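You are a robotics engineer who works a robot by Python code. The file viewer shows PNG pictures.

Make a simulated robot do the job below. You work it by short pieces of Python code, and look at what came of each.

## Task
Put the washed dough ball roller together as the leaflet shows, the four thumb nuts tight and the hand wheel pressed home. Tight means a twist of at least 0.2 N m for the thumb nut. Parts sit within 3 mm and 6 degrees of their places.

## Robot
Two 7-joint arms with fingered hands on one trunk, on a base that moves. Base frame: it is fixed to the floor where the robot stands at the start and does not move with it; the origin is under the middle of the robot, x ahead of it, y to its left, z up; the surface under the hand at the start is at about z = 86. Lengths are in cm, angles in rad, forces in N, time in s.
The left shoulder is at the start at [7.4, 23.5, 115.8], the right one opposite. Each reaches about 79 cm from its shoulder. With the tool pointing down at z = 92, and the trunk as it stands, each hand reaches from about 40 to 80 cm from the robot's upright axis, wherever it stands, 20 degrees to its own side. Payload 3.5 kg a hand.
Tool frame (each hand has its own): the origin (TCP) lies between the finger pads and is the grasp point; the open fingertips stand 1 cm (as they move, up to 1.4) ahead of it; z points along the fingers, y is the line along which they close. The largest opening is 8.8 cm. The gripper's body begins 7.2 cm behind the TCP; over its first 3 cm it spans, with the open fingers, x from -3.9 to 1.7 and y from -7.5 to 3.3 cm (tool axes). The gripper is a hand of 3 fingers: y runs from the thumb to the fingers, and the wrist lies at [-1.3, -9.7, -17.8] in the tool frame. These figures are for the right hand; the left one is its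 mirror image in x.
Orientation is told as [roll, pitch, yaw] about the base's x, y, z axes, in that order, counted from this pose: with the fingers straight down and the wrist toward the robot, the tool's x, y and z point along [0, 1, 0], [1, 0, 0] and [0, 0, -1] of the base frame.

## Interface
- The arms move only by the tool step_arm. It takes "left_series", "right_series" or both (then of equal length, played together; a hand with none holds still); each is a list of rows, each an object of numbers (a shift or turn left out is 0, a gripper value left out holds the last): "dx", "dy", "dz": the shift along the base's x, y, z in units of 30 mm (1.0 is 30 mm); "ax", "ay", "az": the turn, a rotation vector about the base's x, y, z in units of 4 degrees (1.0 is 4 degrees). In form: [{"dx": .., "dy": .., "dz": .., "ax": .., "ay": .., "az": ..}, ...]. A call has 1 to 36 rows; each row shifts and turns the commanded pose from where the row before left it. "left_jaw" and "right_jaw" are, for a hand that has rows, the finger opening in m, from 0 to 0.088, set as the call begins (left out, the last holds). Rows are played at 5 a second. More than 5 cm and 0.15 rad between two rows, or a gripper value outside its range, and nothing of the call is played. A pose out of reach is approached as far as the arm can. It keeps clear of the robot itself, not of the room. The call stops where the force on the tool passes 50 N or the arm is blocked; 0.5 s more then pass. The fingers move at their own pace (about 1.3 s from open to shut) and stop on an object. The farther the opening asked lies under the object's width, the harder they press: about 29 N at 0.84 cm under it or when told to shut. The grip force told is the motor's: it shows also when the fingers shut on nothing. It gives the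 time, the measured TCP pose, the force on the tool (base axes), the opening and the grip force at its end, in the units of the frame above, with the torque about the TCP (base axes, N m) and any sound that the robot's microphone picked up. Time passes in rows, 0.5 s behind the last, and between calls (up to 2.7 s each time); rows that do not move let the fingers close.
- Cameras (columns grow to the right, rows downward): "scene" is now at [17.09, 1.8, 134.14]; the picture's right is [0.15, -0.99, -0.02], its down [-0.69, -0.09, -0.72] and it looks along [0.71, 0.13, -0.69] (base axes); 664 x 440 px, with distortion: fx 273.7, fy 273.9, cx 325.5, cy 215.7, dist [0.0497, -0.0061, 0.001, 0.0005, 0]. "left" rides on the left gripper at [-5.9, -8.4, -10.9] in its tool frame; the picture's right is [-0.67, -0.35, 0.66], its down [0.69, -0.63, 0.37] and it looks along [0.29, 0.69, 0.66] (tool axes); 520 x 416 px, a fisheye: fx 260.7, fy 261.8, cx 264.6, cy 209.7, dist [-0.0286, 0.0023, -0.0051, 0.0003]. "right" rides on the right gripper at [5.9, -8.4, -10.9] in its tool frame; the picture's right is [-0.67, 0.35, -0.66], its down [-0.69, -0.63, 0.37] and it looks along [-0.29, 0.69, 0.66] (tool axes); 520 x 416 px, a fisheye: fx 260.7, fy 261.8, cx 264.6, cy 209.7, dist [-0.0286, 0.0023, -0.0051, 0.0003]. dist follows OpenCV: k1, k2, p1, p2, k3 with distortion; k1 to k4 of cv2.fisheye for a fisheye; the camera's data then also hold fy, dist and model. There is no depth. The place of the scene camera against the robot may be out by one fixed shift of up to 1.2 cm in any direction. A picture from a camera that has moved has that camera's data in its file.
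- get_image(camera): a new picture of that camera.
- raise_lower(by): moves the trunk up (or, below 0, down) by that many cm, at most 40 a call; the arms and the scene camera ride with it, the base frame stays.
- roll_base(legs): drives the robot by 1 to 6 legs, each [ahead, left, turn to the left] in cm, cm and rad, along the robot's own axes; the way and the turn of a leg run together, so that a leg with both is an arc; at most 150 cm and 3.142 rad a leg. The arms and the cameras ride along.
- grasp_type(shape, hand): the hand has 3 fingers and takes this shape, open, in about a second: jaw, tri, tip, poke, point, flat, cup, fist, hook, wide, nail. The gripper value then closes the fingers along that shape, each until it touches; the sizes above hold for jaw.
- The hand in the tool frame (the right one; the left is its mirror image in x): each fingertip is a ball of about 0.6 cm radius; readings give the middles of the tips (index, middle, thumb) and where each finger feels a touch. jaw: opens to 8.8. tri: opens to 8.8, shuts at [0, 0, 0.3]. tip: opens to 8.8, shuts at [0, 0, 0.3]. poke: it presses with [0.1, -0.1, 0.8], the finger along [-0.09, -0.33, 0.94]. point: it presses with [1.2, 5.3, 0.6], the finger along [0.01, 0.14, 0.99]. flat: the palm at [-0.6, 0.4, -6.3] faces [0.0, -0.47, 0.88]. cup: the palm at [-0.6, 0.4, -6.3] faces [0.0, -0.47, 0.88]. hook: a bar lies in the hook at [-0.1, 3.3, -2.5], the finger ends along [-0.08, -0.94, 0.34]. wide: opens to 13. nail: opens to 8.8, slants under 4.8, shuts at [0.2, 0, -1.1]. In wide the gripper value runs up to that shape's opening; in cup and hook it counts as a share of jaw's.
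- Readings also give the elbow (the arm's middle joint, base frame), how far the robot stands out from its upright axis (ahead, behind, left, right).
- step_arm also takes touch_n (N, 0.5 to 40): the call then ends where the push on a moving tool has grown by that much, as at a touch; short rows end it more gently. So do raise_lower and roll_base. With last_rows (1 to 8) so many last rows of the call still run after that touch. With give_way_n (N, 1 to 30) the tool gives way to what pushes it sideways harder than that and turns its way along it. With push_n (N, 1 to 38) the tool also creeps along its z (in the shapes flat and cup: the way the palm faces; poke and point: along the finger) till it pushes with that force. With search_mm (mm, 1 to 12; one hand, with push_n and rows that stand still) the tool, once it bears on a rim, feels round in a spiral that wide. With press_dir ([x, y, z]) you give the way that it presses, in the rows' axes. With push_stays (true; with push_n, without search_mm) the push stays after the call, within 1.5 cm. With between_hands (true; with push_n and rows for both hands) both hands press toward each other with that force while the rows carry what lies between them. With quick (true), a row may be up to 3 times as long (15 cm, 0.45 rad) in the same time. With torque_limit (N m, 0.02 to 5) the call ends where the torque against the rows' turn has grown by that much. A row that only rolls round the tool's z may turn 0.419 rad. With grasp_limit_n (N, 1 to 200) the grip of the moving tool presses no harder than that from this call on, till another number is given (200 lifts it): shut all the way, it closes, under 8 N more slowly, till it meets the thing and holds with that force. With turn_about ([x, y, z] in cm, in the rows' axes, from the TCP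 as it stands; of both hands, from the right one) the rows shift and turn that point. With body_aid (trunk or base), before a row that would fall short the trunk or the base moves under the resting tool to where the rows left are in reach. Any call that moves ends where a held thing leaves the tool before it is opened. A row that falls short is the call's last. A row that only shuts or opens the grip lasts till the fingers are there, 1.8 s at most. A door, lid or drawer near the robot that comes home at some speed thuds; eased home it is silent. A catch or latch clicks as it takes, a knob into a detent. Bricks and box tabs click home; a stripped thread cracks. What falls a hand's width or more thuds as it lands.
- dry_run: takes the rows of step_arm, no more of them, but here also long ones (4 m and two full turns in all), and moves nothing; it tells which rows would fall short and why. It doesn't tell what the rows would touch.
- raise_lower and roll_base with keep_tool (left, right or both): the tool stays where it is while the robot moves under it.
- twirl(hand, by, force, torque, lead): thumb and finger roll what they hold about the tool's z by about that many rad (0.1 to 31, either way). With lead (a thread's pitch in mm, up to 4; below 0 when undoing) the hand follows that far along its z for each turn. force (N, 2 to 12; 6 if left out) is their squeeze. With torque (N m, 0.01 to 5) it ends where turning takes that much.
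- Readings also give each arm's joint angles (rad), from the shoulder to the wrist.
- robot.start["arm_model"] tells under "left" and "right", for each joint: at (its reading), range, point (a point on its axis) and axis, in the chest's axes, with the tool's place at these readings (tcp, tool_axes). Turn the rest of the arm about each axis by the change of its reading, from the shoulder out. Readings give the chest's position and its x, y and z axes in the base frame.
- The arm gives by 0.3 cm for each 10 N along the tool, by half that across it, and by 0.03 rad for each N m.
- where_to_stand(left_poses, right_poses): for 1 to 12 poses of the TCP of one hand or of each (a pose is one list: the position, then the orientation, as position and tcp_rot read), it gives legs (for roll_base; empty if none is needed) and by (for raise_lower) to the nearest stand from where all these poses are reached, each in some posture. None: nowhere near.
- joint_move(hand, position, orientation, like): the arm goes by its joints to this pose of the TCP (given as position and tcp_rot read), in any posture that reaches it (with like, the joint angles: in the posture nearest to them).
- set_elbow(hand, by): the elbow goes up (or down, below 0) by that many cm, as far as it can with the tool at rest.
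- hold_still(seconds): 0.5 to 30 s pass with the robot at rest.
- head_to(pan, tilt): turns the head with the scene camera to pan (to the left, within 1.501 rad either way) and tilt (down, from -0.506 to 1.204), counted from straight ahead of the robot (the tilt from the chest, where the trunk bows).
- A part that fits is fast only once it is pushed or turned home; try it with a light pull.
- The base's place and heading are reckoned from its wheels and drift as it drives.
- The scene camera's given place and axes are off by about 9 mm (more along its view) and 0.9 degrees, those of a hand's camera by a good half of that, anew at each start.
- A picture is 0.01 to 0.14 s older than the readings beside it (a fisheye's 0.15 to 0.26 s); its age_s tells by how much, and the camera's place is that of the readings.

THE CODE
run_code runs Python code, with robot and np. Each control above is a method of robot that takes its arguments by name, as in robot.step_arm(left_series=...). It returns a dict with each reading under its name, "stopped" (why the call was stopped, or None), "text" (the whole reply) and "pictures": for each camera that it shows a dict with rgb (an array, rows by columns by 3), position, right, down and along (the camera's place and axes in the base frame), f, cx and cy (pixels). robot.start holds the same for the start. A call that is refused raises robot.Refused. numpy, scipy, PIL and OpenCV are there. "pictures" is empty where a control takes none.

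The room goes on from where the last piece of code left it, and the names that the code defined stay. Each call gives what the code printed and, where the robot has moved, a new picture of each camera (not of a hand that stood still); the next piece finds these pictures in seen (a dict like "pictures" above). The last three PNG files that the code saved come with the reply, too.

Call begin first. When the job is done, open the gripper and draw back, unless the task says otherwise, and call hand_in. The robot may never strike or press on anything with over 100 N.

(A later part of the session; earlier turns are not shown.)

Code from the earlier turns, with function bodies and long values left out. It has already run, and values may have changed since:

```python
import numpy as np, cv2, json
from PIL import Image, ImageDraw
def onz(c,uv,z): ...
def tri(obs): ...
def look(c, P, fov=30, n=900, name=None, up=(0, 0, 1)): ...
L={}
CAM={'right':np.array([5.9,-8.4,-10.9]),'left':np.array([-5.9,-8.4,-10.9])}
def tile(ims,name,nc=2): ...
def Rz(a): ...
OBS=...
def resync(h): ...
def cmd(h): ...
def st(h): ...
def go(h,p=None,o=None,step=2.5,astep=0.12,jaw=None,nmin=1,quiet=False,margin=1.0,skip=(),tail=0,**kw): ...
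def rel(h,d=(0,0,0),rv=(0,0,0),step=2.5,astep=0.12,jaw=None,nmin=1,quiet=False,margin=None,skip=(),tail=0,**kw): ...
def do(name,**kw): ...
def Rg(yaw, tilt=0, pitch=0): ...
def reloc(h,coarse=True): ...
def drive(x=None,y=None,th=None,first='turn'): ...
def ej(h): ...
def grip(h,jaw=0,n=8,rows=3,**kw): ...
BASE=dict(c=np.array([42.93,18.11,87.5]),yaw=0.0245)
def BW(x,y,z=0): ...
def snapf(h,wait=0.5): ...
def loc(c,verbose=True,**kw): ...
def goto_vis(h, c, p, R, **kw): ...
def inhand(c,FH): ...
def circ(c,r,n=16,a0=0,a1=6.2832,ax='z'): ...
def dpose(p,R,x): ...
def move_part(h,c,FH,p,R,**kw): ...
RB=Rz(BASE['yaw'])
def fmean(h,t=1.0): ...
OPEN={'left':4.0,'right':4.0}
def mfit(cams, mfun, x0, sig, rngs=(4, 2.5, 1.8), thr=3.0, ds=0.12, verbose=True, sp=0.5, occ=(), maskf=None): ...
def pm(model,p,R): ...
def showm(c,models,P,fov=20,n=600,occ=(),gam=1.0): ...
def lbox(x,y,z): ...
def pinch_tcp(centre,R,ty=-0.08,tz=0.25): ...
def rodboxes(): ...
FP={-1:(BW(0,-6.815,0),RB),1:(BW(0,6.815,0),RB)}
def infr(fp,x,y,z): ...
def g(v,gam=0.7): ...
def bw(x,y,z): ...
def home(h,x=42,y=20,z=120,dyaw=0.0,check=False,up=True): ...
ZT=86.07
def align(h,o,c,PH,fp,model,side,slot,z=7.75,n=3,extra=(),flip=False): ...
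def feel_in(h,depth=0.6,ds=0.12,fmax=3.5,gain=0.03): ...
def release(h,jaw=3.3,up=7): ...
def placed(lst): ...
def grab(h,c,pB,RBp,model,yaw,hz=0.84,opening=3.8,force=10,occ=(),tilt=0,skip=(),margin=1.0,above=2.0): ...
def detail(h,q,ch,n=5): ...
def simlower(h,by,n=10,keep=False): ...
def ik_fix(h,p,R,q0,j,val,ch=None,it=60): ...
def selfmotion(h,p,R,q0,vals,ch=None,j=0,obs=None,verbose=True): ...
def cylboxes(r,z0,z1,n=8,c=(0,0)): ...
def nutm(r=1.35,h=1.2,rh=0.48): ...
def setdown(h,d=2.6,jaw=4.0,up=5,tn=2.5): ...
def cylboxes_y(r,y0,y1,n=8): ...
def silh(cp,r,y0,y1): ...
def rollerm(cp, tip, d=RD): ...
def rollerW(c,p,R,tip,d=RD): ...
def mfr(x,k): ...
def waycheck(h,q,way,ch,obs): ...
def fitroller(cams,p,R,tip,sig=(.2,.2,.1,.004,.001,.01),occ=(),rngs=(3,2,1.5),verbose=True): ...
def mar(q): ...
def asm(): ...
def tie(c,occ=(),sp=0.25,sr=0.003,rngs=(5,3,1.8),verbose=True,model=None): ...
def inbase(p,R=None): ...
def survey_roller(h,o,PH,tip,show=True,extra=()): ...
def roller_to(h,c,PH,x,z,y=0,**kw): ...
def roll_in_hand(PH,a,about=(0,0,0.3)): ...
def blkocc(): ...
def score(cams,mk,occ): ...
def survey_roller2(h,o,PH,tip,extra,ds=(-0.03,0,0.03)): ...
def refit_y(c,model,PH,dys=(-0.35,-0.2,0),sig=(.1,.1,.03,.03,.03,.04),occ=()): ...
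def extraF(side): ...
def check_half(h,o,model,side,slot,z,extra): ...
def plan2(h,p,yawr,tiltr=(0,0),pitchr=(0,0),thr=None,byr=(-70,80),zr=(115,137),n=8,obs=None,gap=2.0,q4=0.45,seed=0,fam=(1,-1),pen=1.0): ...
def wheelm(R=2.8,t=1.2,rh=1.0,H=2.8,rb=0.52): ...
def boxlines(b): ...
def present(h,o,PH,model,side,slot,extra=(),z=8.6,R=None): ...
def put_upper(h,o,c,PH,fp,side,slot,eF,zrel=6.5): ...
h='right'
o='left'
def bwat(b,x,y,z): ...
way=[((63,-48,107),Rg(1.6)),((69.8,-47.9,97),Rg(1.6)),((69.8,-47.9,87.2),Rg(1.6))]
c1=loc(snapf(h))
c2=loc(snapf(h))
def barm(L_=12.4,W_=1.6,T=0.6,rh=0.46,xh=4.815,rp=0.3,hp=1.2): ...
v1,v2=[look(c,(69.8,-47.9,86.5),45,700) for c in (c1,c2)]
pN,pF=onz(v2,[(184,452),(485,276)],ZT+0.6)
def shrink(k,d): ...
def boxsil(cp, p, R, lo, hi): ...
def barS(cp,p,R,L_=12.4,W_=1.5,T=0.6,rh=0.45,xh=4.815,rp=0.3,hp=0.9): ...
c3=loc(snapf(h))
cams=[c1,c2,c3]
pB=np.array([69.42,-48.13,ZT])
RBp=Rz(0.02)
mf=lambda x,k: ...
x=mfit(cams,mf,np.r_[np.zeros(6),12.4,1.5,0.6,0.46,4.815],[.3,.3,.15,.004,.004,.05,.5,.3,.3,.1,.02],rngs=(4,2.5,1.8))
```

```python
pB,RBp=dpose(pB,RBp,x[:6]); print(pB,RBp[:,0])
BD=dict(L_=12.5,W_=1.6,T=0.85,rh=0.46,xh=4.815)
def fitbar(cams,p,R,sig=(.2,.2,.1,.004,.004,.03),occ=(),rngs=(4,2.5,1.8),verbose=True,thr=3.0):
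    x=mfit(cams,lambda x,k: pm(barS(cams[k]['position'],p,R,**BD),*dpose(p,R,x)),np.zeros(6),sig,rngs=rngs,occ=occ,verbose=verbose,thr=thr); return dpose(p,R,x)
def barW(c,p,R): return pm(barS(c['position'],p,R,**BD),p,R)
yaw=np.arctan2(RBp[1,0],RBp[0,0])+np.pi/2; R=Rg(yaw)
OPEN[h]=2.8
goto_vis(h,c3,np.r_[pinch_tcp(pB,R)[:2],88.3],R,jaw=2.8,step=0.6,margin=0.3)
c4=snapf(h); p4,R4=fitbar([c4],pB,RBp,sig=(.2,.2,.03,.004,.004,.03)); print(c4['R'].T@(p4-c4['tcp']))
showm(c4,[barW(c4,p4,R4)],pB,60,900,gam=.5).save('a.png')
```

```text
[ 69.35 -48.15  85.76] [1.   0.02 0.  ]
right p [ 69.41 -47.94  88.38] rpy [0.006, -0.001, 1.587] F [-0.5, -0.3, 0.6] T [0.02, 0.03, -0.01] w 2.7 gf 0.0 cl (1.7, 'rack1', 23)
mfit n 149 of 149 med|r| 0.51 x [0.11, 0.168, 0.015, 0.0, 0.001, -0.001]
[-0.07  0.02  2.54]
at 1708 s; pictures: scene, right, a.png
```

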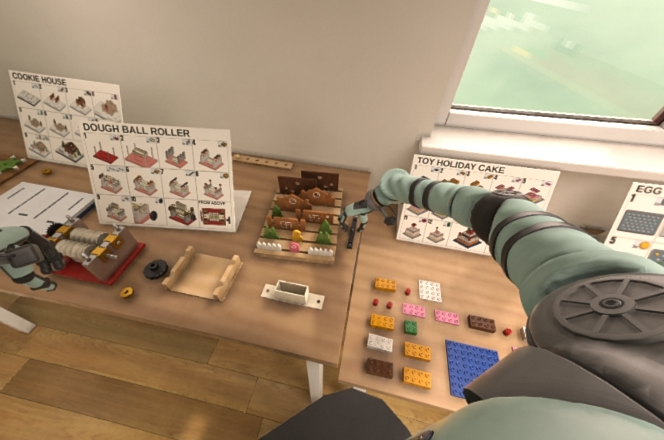

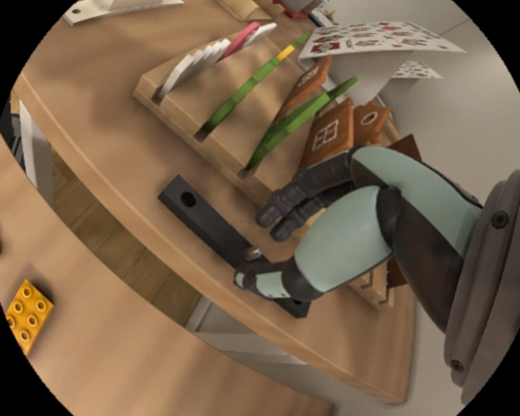

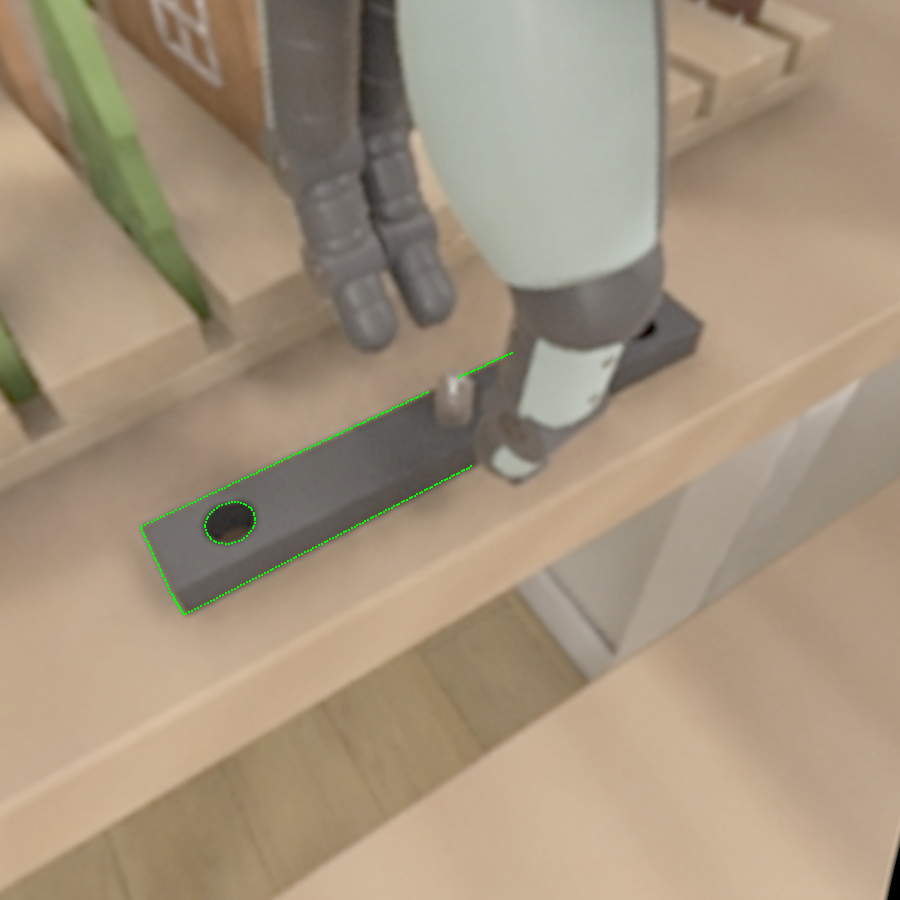

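```python
r=rel(h,(0,0,-1.7),step=0.1,touch_n=2.5)
print(fmean(h,1),[l for l in r['text'].split('\n') if 'touch' in l],L['right_fingertips'])
c5=snapf(h); p5,R5=fitbar([c4,c5],p4,R4,sig=(.2,.2,.1,.004,.004,.03)); print(c5['R'].T@(p5-c5['tcp']))
showm(c5,[barW(c5,p5,R5)],pB,60,900,gam=.5).save('a.png')
```

```text
>> stopped in row 15 (right hand): the force on the tool changed by as much as was asked; the commanded pose now lies on the row's line, as far along as the tool got
right p [ 69.5  -47.99  86.96] rpy [0.006, -0.001, 1.587] F [-0.2, 0.9, 0.1] T [0.0, -0.01, 0.01] w 2.99 gf 0.0 cl (1.2, 'rack0', 29)
[-0.37  0.47  0.02] [] [[0.67, 1.91, 0.25], [-0.74, 1.97, 0.32], [0.01, -2.17, 0.25]]
mfit n 289 of 293 med|r| 0.54 x [-0.011, -0.057, 0.115, 0.0, 0.001, -0.002]
[-0.12 -0.16  1.13]
at 1713 s; pictures: scene, right, a.png
```

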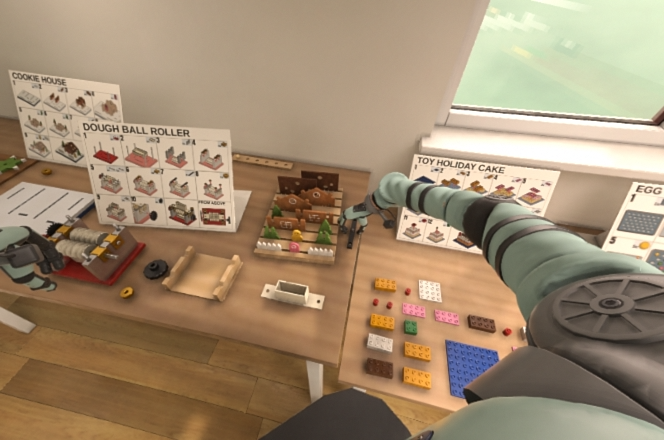

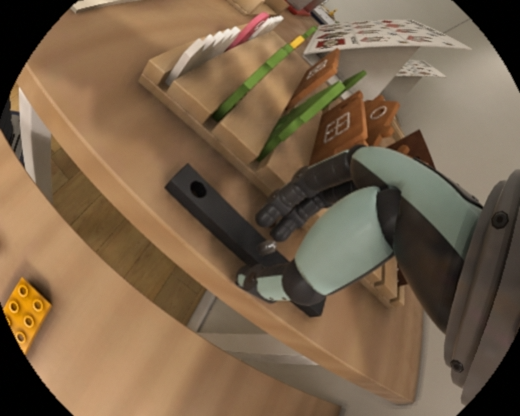

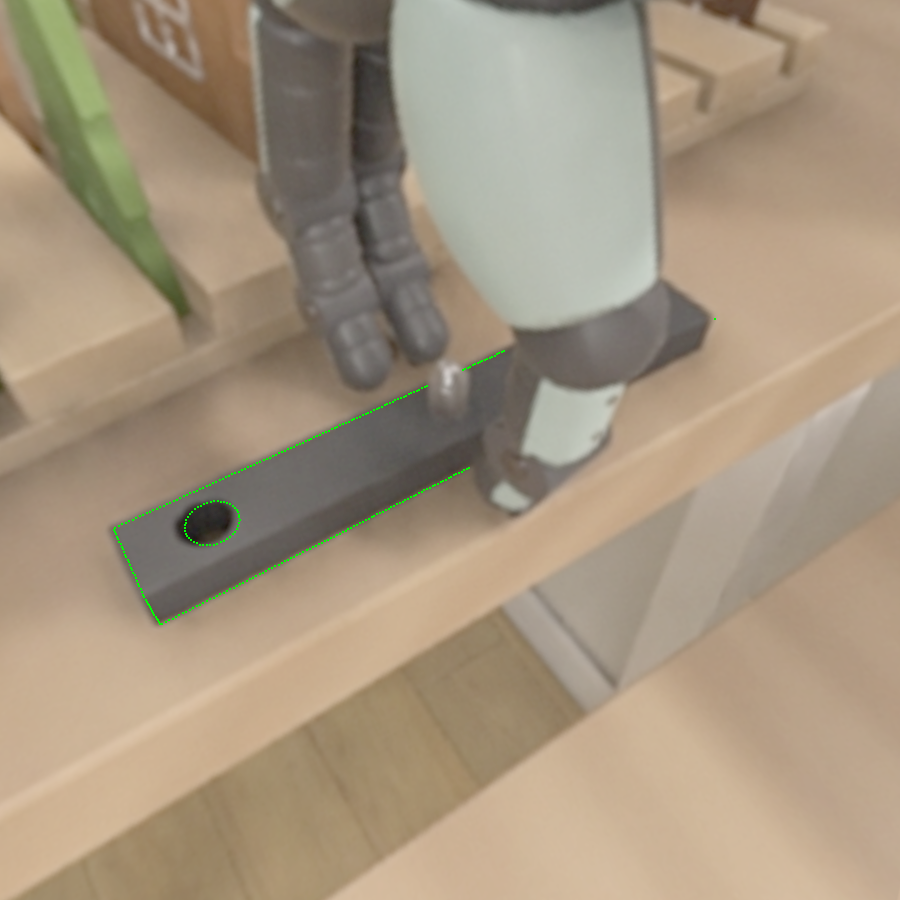

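```python
grip(h,0,8,6)
c6=snapf(h); p6,R6=fitbar([c6],p5,R5,sig=(.2,.2,.02,.01,.004,.03)); PH=(c6['R'].T@(p6-c6['tcp']),c6['R'].T@R6); print(PH)
showm(c6,[barW(c6,p6,R6)],pB,60,900,gam=.5).save('a.png')
```

```text
right p [ 69.45 -47.88  86.97] rpy [0.006, -0.001, 1.587] F [0.05, 0.24, 0.22] T [0.03, 0.01, 0.01] w 1.16 gf 7.9 cl (1.3, 'rack0', 29)
   tips [[0.71, 0.97, 0.28], [-0.84, 0.91, 0.37], [-0.02, -1.39, 0.11]] ['right_touch: [[0.71, 0.63, 0.24], [-0.8, 0.62, 0.44], [0.05, -0.99, 0.16]]']
mfit n 130 of 130 med|r| 0.42 x [0.029, -0.043, 0.005, 0.002, 0.001, -0.017]
(array([-0.04, -0.14,  1.12]), array([[-1.  , -0.02,  0.  ],
       [-0.02,  1.  , -0.  ],
       [-0.  , -0.  , -1.  ]]))
at 1715 s; pictures: scene, right, a.png
```

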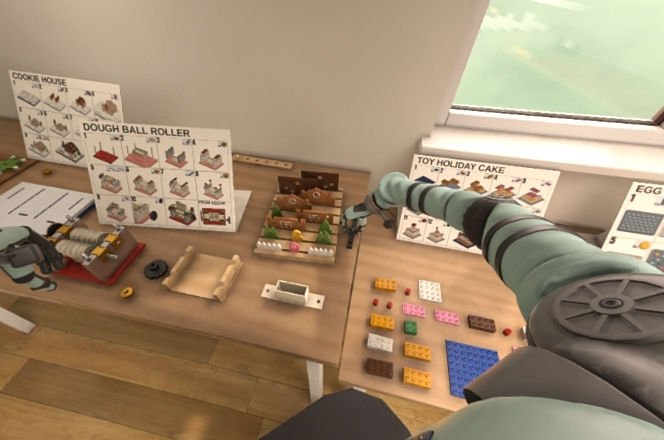

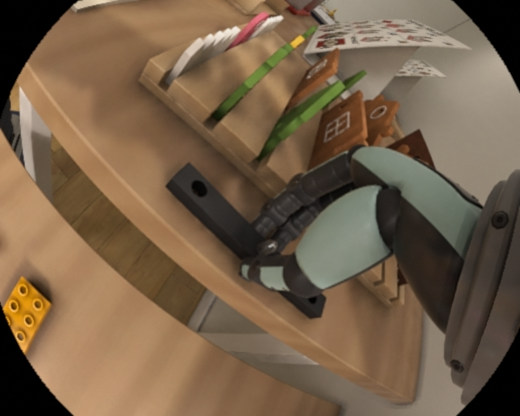

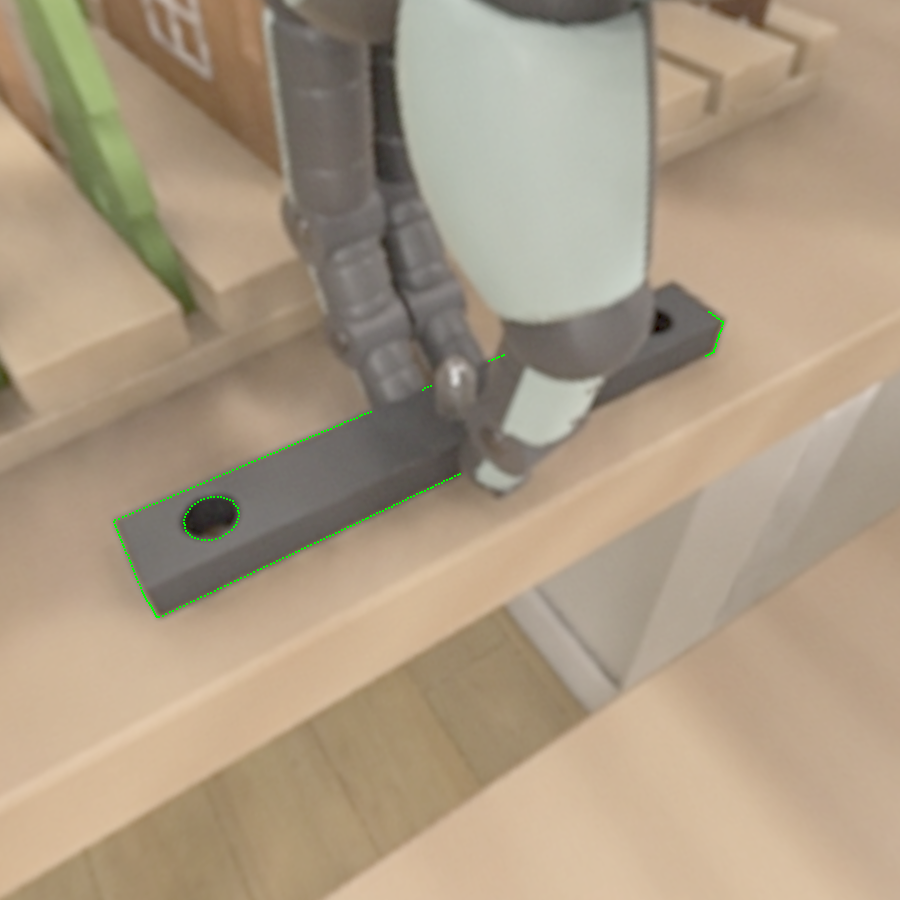

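```python
rel(h,jaw=1.9,nmin=3,quiet=True)
r=rel(h,(0,0,-0.3),step=0.05,touch_n=2.5); print(L['right_fingertips'])
grip(h,0,8,8,push_n=2.0)
c6=snapf(h); p6,R6=fitbar([c6],p6,R6,sig=(.2,.2,.02,.01,.004,.03)); PH=(c6['R'].T@(p6-c6['tcp']),c6['R'].T@R6); print(PH)
showm(c6,[barW(c6,p6,R6)],pB,60,900,gam=.5).save('a.png')
```

```text
>> stopped in row 4 (right hand): the force on the tool changed by as much as was asked; the commanded pose now lies on the row's line, as far along as the tool got
right p [ 69.51 -47.84  86.96] rpy [0.006, -0.001, 1.587] F [0.2, -0.1, 1.4] T [0.03, -0.01, 0.0] w 1.83 gf 0.0 cl (1.2, 'rack0', 29)
[[0.7, 1.23, 0.32], [-0.74, 1.27, 0.32], [0.04, -1.7, 0.15]]
right p [ 69.44 -48.01  87.11] rpy [0.004, -0.001, 1.587] F [0.77, -0.09, 1.83] T [-0.06, -0.03, 0.02] w 1.09 gf 7.8 cl (1.3, 'rack0', 29)
   tips [[0.86, 0.97, 0.29], [-0.73, 0.97, 0.27], [0.01, -1.35, 0.19]] ['right_touch: [[0.79, 0.6, 0.27], [-0.83, 0.63, 0.45], [-0.05, -1.0, 0.44]]']
mfit n 125 of 126 med|r| 0.55 x [-0.057, 0.038, 0.005, 0.002, 0.001, -0.007]
(array([-0.04, -0.03,  1.23]), array([[-1.  , -0.02,  0.  ],
       [-0.02,  1.  , -0.  ],
       [-0.  , -0.  , -1.  ]]))
at 1721 s; pictures: scene, a.png
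```

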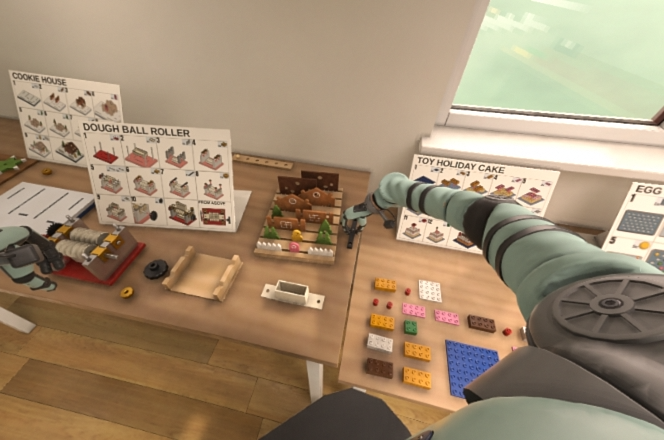

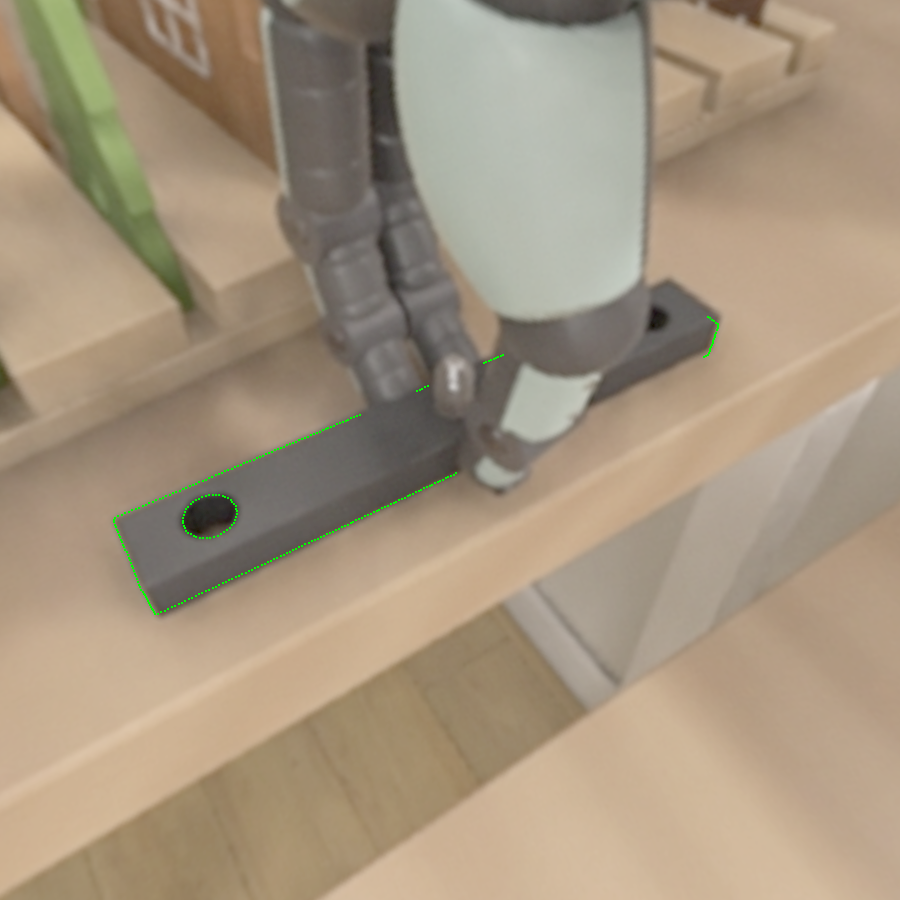

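```python
rel(h,jaw=2.0,nmin=3,quiet=True); resync(h)
r=rel(h,(0,0,-0.35),step=0.05,touch_n=2.5)
rel(h,(0,0,-0.05),quiet=True)
grip(h,0,8,6)
c6=snapf(h); p6,R6=fitbar([c6],p6,R6,sig=(.2,.2,.02,.01,.004,.03)); PH=(c6['R'].T@(p6-c6['tcp']),c6['R'].T@R6); print(PH[0])
rel(h,(0,0,1.0),step=0.2); print(fmean(h,2))
c7=snapf(h); p7,R7=fitbar([c7],*inhand(c7,PH),sig=(.1,.1,.1,.05,.05,.03)); PH7=(c7['R'].T@(p7-c7['tcp']),c7['R'].T@R7); print(PH7, L['right_gripper_width'],L.get('right_touch'))
tile([showm(c6,[barW(c6,p6,R6)],c6['tcp'],60,800,gam=.5),showm(c7,[barW(c7,p7,R7)],c7['tcp'],60,800,gam=.5)],'a.png')
```

```text
>> stopped in row 4 (right hand): the force on the tool changed by as much as was asked; the commanded pose now lies on the row's line, as far along as the tool got
right p [ 69.59 -48.    87.14] rpy [0.006, 0.001, 1.587] F [-0.5, 0.2, 1.3] T [-0.01, 0.02, 0.02] w 1.95 gf 0.1 cl (1.2, 'rack0', 29)
right p [ 69.5  -47.96  86.95] rpy [0.004, 0.001, 1.587] F [0.64, 0.17, 3.22] T [-0.05, -0.03, 0.02] w 2.05 gf 0.0 cl (1.2, 'rack0', 29)
   tips [[0.75, 1.63, 0.25], [-0.7, 1.55, 0.28], [0.04, -1.72, 0.19]] ['right_touch: [-, -, [0.32, -2.03, 1.02]]']
mfit n 135 of 144 med|r| 0.45 x [-0.04, 0.106, 0.006, 0.002, 0.001, 0.012]
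[0.06 0.04 1.14]
right p [ 69.4  -48.06  87.96] rpy [0.004, -0.001, 1.587] F [0.1, 0.7, -0.3] T [0.01, -0.01, 0.03] w 2.01 gf 0.0 cl (1.5, 'rack0', 29)
[0.05 0.03 0.03]
mfit n 73 of 144 med|r| 0.18 x [0.061, 0.027, 0.012, -0.008, 0.001, 0.007]
(array([-0.  ,  0.07,  1.13]), array([[-1., -0., -0.],
       [-0.,  1., -0.],
       [ 0., -0., -1.]])) 2.01 None
at 1735 s; pictures: scene, right, a.png
```

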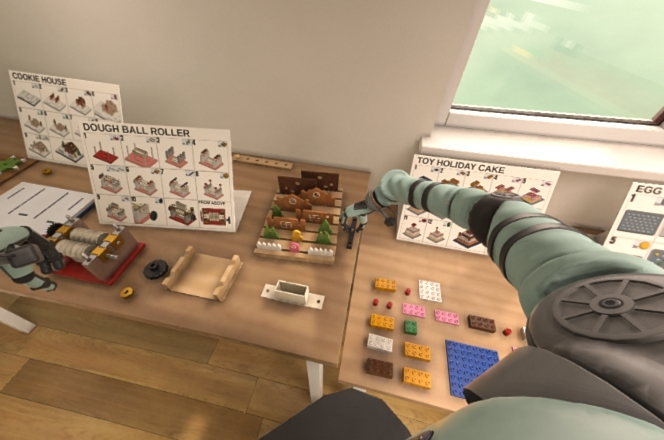

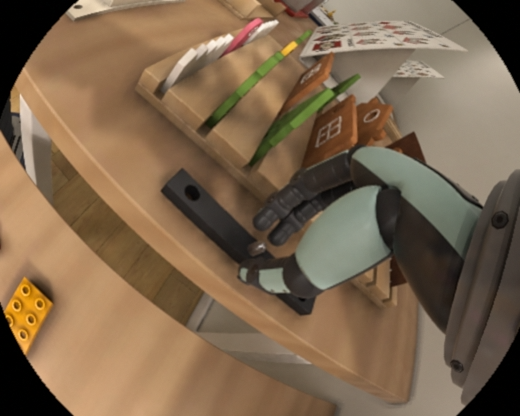

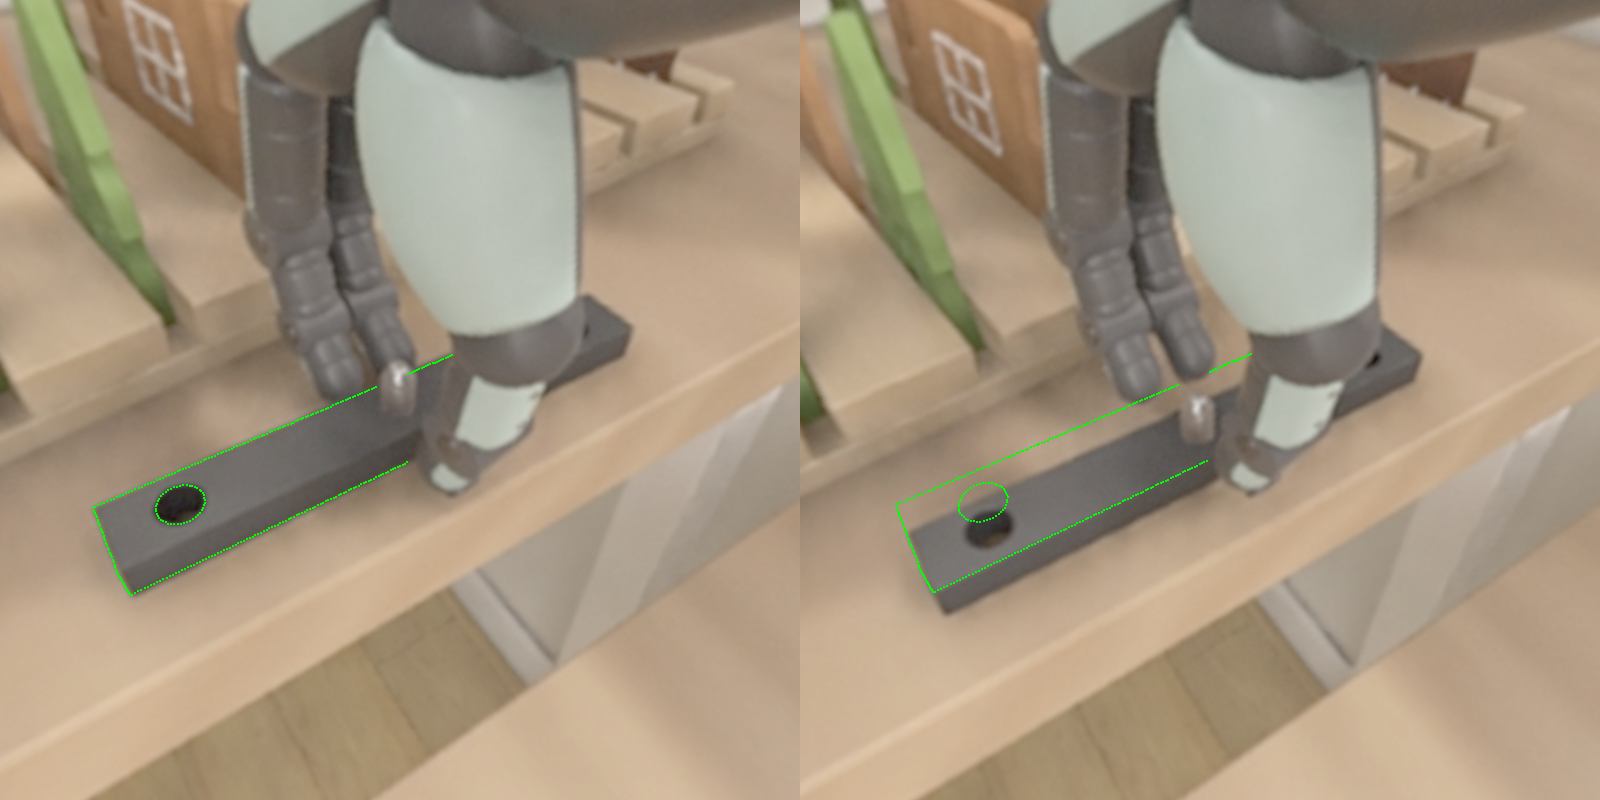

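```python
rel(h,jaw=2.8,nmin=3,quiet=True)
r=rel(h,(0,0,-1.3),step=0.08,touch_n=2.5); print(fmean(h,1),L.get('right_touch'))
grip(h,0,8,6)
c6=snapf(h); p6,R6=fitbar([c6],p6,R6,sig=(.2,.2,.02,.01,.004,.03)); PH=(c6['R'].T@(p6-c6['tcp']),c6['R'].T@R6); print(PH[0])
if L['right_gripper_width']<1.6:
    rel(h,(0,0,1.0),step=0.2); print(fmean(h,2))
c7=snapf(h); p7,R7=fitbar([c7],*inhand(c7,PH),sig=(.1,.1,.1,.05,.05,.03)); PH7=(c7['R'].T@(p7-c7['tcp']),c7['R'].T@R7); print(PH7, L['right_gripper_width'],L.get('right_touch'))
tile([showm(c6,[barW(c6,p6,R6)],c6['tcp'],60,800,gam=.5),showm(c7,[barW(c7,p7,R7)],c7['tcp'],60,800,gam=.5)],'a.png')
```

```text
>> stopped in row 14 (right hand): the force on the tool changed by as much as was asked; the commanded pose now lies on the row's line, as far along as the tool got
right p [ 69.59 -47.95  87.05] rpy [0.006, -0.001, 1.587] F [1.7, 0.0, -0.2] T [-0.01, 0.01, -0.03] w 2.69 gf 0.0 cl (1.2, 'rack0', 29)
[ 0.07 -0.11  0.47] None
right p [ 69.53 -48.19  86.98] rpy [0.004, -0.001, 1.587] F [0.09, -0.3, 1.3] T [0.0, -0.01, 0.01] w 1.16 gf 8.0 cl (1.2, 'rack0', 29)
   tips [[0.69, 1.18, 0.3], [-0.86, 1.18, 0.42], [0.0, -1.16, 0.32]] ['right_touch: [[0.79, 0.84, 0.3], [-0.8, 0.79, 0.34], [-0.05, -0.75, 0.36]]']
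mfit n 124 of 126 med|r| 0.45 x [0.065, -0.016, 0.005, 0.002, 0.001, -0.028]
[0.04 0.11 1.1 ]
right p [ 69.5  -48.06  88.02] rpy [0.006, -0.001, 1.587] F [-0.4, 0.5, 0.4] T [0.0, 0.0, 0.0] w 1.12 gf 8.2 cl (1.6, 'rack0', 29)
[-0.03  0.03 -0.22]
mfit n 126 of 128 med|r| 0.27 x [0.004, -0.052, 0.062, 0.036, 0.039, 0.023]
(array([0.03, 0.05, 1.04]), array([[-1.  , -0.02, -0.04],
       [-0.02,  1.  , -0.05],
       [ 0.04, -0.04, -1.  ]])) 1.12 [[0.65, 0.81, 0.31], [-0.74, 0.73, 0.33], [-0.12, -0.84, 0.27]]
at 1750 s; pictures: scene, right, a.png
```

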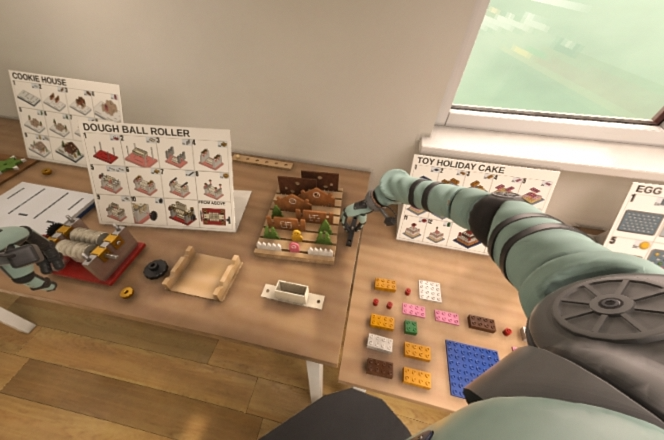

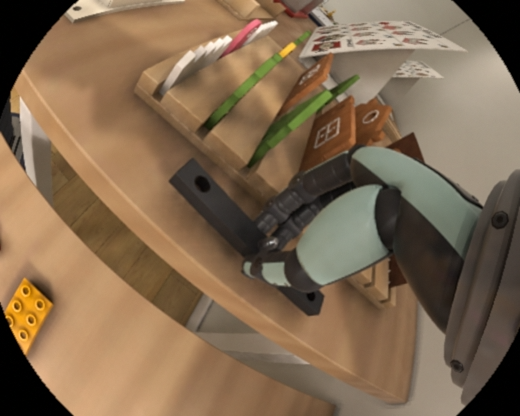

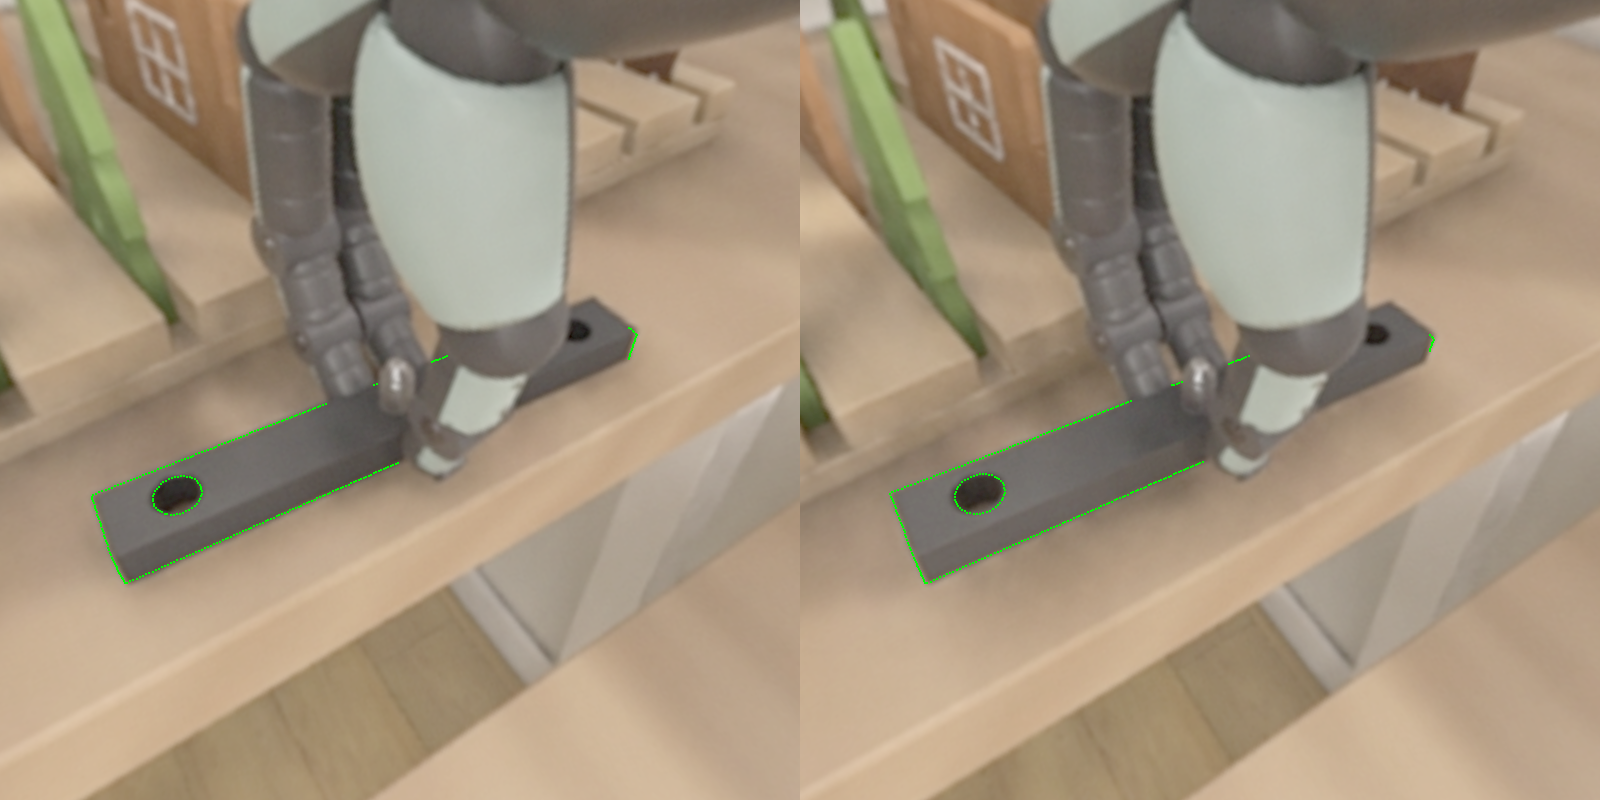

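```python
def toolview(c,P=(0,0,0.7),fov=70,n=800):
    return look(c,c['tcp']+c['R']@np.array(P),fov,n,up=-c['R'][:,2])
do('hold_still',seconds=8); c8=snapf(h); st(h)
a,b=[toolview(c)['rgb'].astype(float) for c in (c7,c8)]
Image.fromarray(np.clip(128+3*(a-b),0,255).astype(np.uint8)).save('a.png')
p8,R8=fitbar([c8],*inhand(c8,PH),sig=(.1,.1,.1,.05,.05,.03)); print(c8['R'].T@(p8-c8['tcp']),c8['R'].T@R8,L.get('right_touch'))
```

```text
right p [ 69.51 -48.07  88.01] rpy [0.006, -0.001, 1.587] F [0.21, -0.35, -0.66] T [0.0, 0.0, 0.06] w 1.12 gf 7.8 cl (1.6, 'rack0', 29)
mfit n 123 of 128 med|r| 0.26 x [0.003, -0.052, 0.064, 0.042, 0.035, 0.026]
[0.04 0.05 1.04] [[-1.   -0.01 -0.03]
 [-0.01  1.   -0.05]
 [ 0.03 -0.05 -1.  ]] [[0.69, 0.75, 0.34], [-0.76, 0.79, 0.32], [-0.13, -0.84, 0.33]]
at 1758 s; pictures: scene, a.png
```

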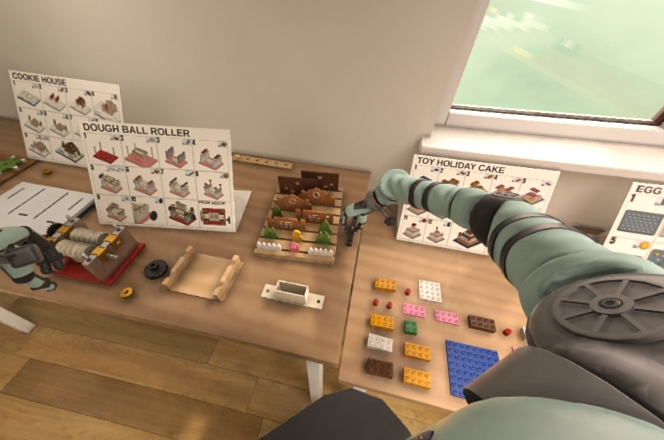

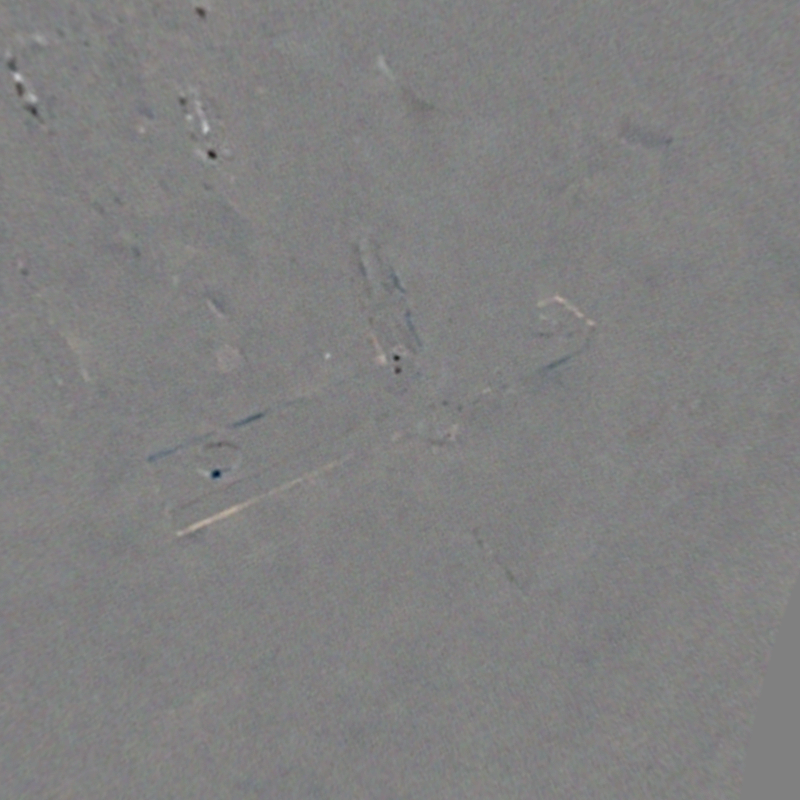

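```python
PH=(c8['R'].T@(p8-c8['tcp']),c8['R'].T@R8)
rel(h,(0,0,12),step=1.2,margin=0.5,quiet=True)
go(h,bw(41.2,-22.3,106),Rg(L['base'][2]+0.6),step=2); ej(h)
drive(0.5,-14.6,1.0,first='move'); reloc('left'); st(h); print(L.get('right_touch'))
```

```text
right p [ 51.41 -43.88 106.01] rpy [-0.006, 0.002, 1.346] F [0.8, -0.2, -0.2] T [0.01, 0.01, 0.01] w 1.12 gf 8.2 cl (12.5, 'rack1', 29)
   q [0.92, 1.374, -1.183, 2.154, 1.23, -0.86, 0.82] elbow [ 52.2  -81.08 131.92]
base [ -0.42 -13.64   0.99] gap 11.2 None
locate: few points 0
right p [ 41.36   8.61 105.91] rpy [-0.005, 0.0, 1.592] F [0.21, -0.31, -0.41] T [0.03, -0.01, 0.03] w 1.11 gf 7.7 cl (8.8, 'NR', 29)
[[0.79, 0.79, 0.31], [-0.68, 0.82, 0.33], [-0.16, -0.86, 0.3]]
at 1768 s; pictures: scene, right, left
```

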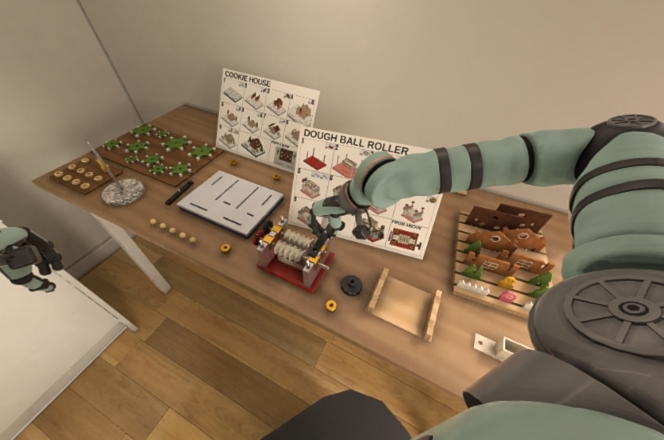

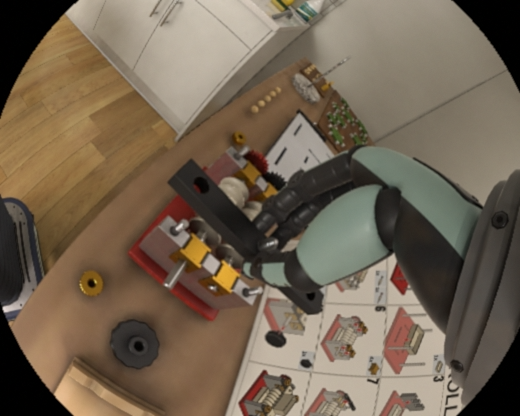

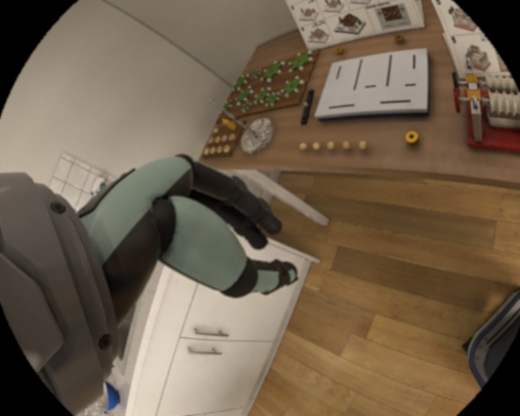

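```python
reloc('right'); do('head_to',pan=-0.6,tilt=0.8)
side=-1
Ro=Rg(0.1,0,0.25); cp=infr(FP[side],-22,1.0,17); po=cp-Ro@CAM[o]; print(po)
go(o,po+[-6,2,10],Ro,quiet=True); go(o,po,Ro,step=1.5); ej(o)
c=loc(snapf(h)); PB=np.array([0,-6.815,11.0])
move_part(h,c,PH,BW(*PB),RB,step=0.8)
def survey_bar(h,o,PH,side,show=True,sig=(.1,.1,.1,.04,.04,.03),fov=(60,26)):
    cs=[loc(snapf(h),verbose=False),loc(snapf(o,0),verbose=False)]
    p,R=inhand(cs[0],PH); oc=barW(cs[0],p,R)[1]
    cs=[tie(c,oc,verbose=False) for c in cs]
    p,R=inhand(cs[0],PH); oc=asm()[1]+rodboxes()
    p,R=fitbar(cs,p,R,sig=sig,occ=oc,rngs=(3,2.5,1.8),verbose=False)
    PH=(cs[0]['R'].T@(p-cs[0]['tcp']),cs[0]['R'].T@R)
    ends=[RB.T@(p+R@[s*4.815,0,0]-BASE['c']) for s in (-1,1)]; ends.sort(key=lambda e:e[0])
    print('  holes',ends[0],ends[1],'roll %.3f'%(RB.T@R)[1,2],'PH',PH[0],'F',L.get(h+'_mean force'))
    if show:
        rd=([circ(BW(s*4.815,side*6.815,9.5),0.4,16) for s in(-1,1)],[])
        tile([showm(c,[barW(c,p,R),rd,asm()],p,f,800,gam=.6) for c,f in zip(cs,fov)],'a.png')
    return cs,PH,ends
print(BASE.keys())
cs,PH,ends=survey_bar(h,o,PH,side)
```

```text
reloc right n 70 rms 0.14 [ 0.21 -0.31 -0.02] [-0.1  -0.07  0.3 ]
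W [-0.5288, 0.8316, -0.0218] base [ -0.13 -14.13   0.99]
[31.25 18.68 95.9 ]
left p [31.29 18.62 95.83] rpy [-0.005, -0.245, 0.095] F [-0.1, 0.6, 0.5] T [-0.01, 0.0, -0.02] w 1.93 gf 0.1 cl (5.3, 'mrollers', 29)
   q [1.192, 0.447, -1.63, 1.569, 0.464, -0.62, 1.368] elbow [ -7.26  27.51 123.1 ]
locate n 70 rms 0.36 dp [ 0.   -0.02 -0.02] dr(deg) [-0.06 -0.1  -0.01]
right p [43.04 11.26 99.18] rpy [-0.032, 0.056, 1.606] F [0.6, 0.1, -0.3] T [0.03, 0.0, -0.02] w 1.1 gf 7.7 cl (3.5, 'mrollers', 29)
dict_keys(['c', 'yaw'])
  holes [-4.79 -6.98 10.76] [ 4.83 -7.01 10.99] roll 0.026 PH [ 0.   -0.03  1.  ] F [0.13, -0.27, -0.36]
at 1778 s; pictures: scene, right, left, a.png
```

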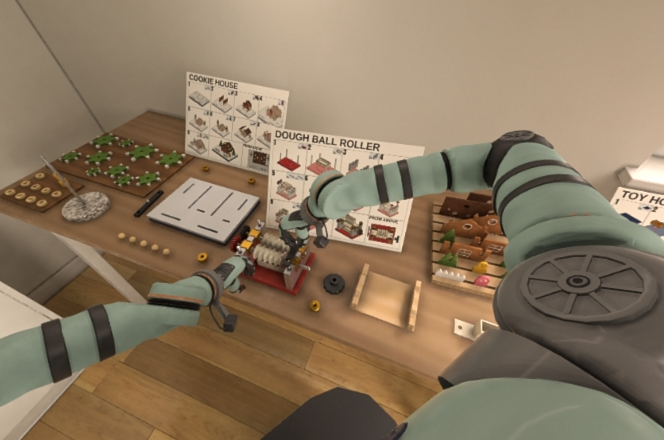

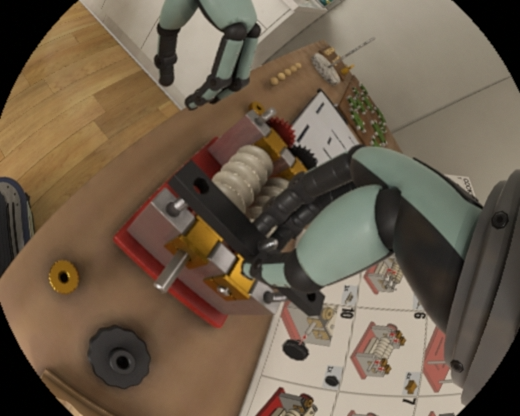

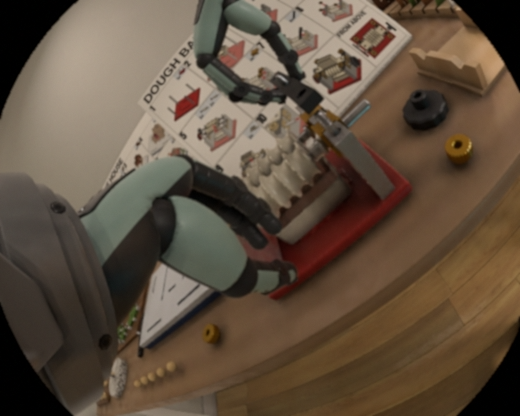

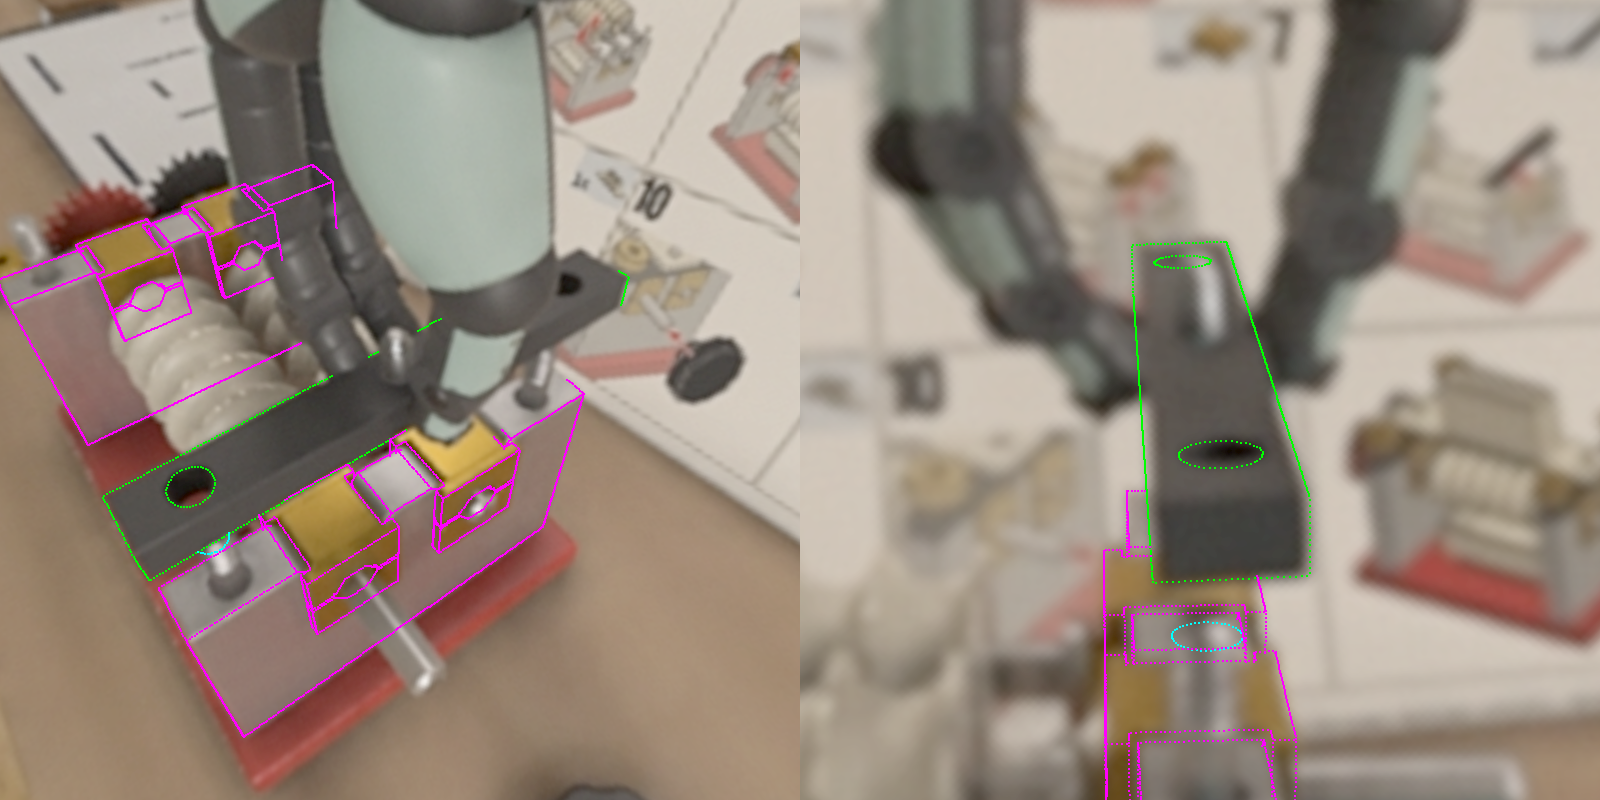

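```python
p,R=inhand(cs[0],PH)
mf=lambda x,k: pm(barS(cs[k]['position'],p,R,x[6],x[7],x[8],x[9],4.815),*dpose(p,R,x[:6]))
x=mfit(cs,mf,np.r_[np.zeros(6),12.4,1.5,0.8,0.46],[.1,.1,.1,.04,.04,.03,.2,.2,.2,.05],rngs=(3,2.5,1.8),occ=asm()[1]+rodboxes())
BD.update(L_=x[6],W_=x[7],T=x[8]); p,R=dpose(p,R,x[:6]); PH=(cs[0]['R'].T@(p-cs[0]['tcp']),cs[0]['R'].T@R)
cs,PH,ends=survey_bar(h,o,PH,side,show=False)
def bar_to(h,cs,PH,side,z,step=0.2):
    Q=RB@(Rz(np.pi) if (RB.T@inhand(cs[0],PH)[1])[0,0]<0 else np.eye(3))
    return move_part(h,cs[0],PH,BW(0,side*6.815,z),Q,step=step,margin=None,quiet=True)
bar_to(h,cs,PH,side,10.0); cs,PH,ends=survey_bar(h,o,PH,side)
```

```text
mfit n 387 of 412 med|r| 0.21 x [-0.027, -0.023, -0.056, -0.02, 0.002, -0.001, 12.428, 1.54, 0.96, 0.459]
  holes [-4.86 -6.94 10.72] [ 4.76 -7.   10.94] roll 0.054 PH [ 0.02 -0.06  1.05] F [-0.11, 0.04, -0.07]
  holes [-4.69 -6.86 10.19] [ 4.94 -6.81 10.18] roll 0.004 PH [ 0.03 -0.08  1.02] F [0.23, -0.15, -0.29]
at 1780 s; pictures: scene, right, a.png
```

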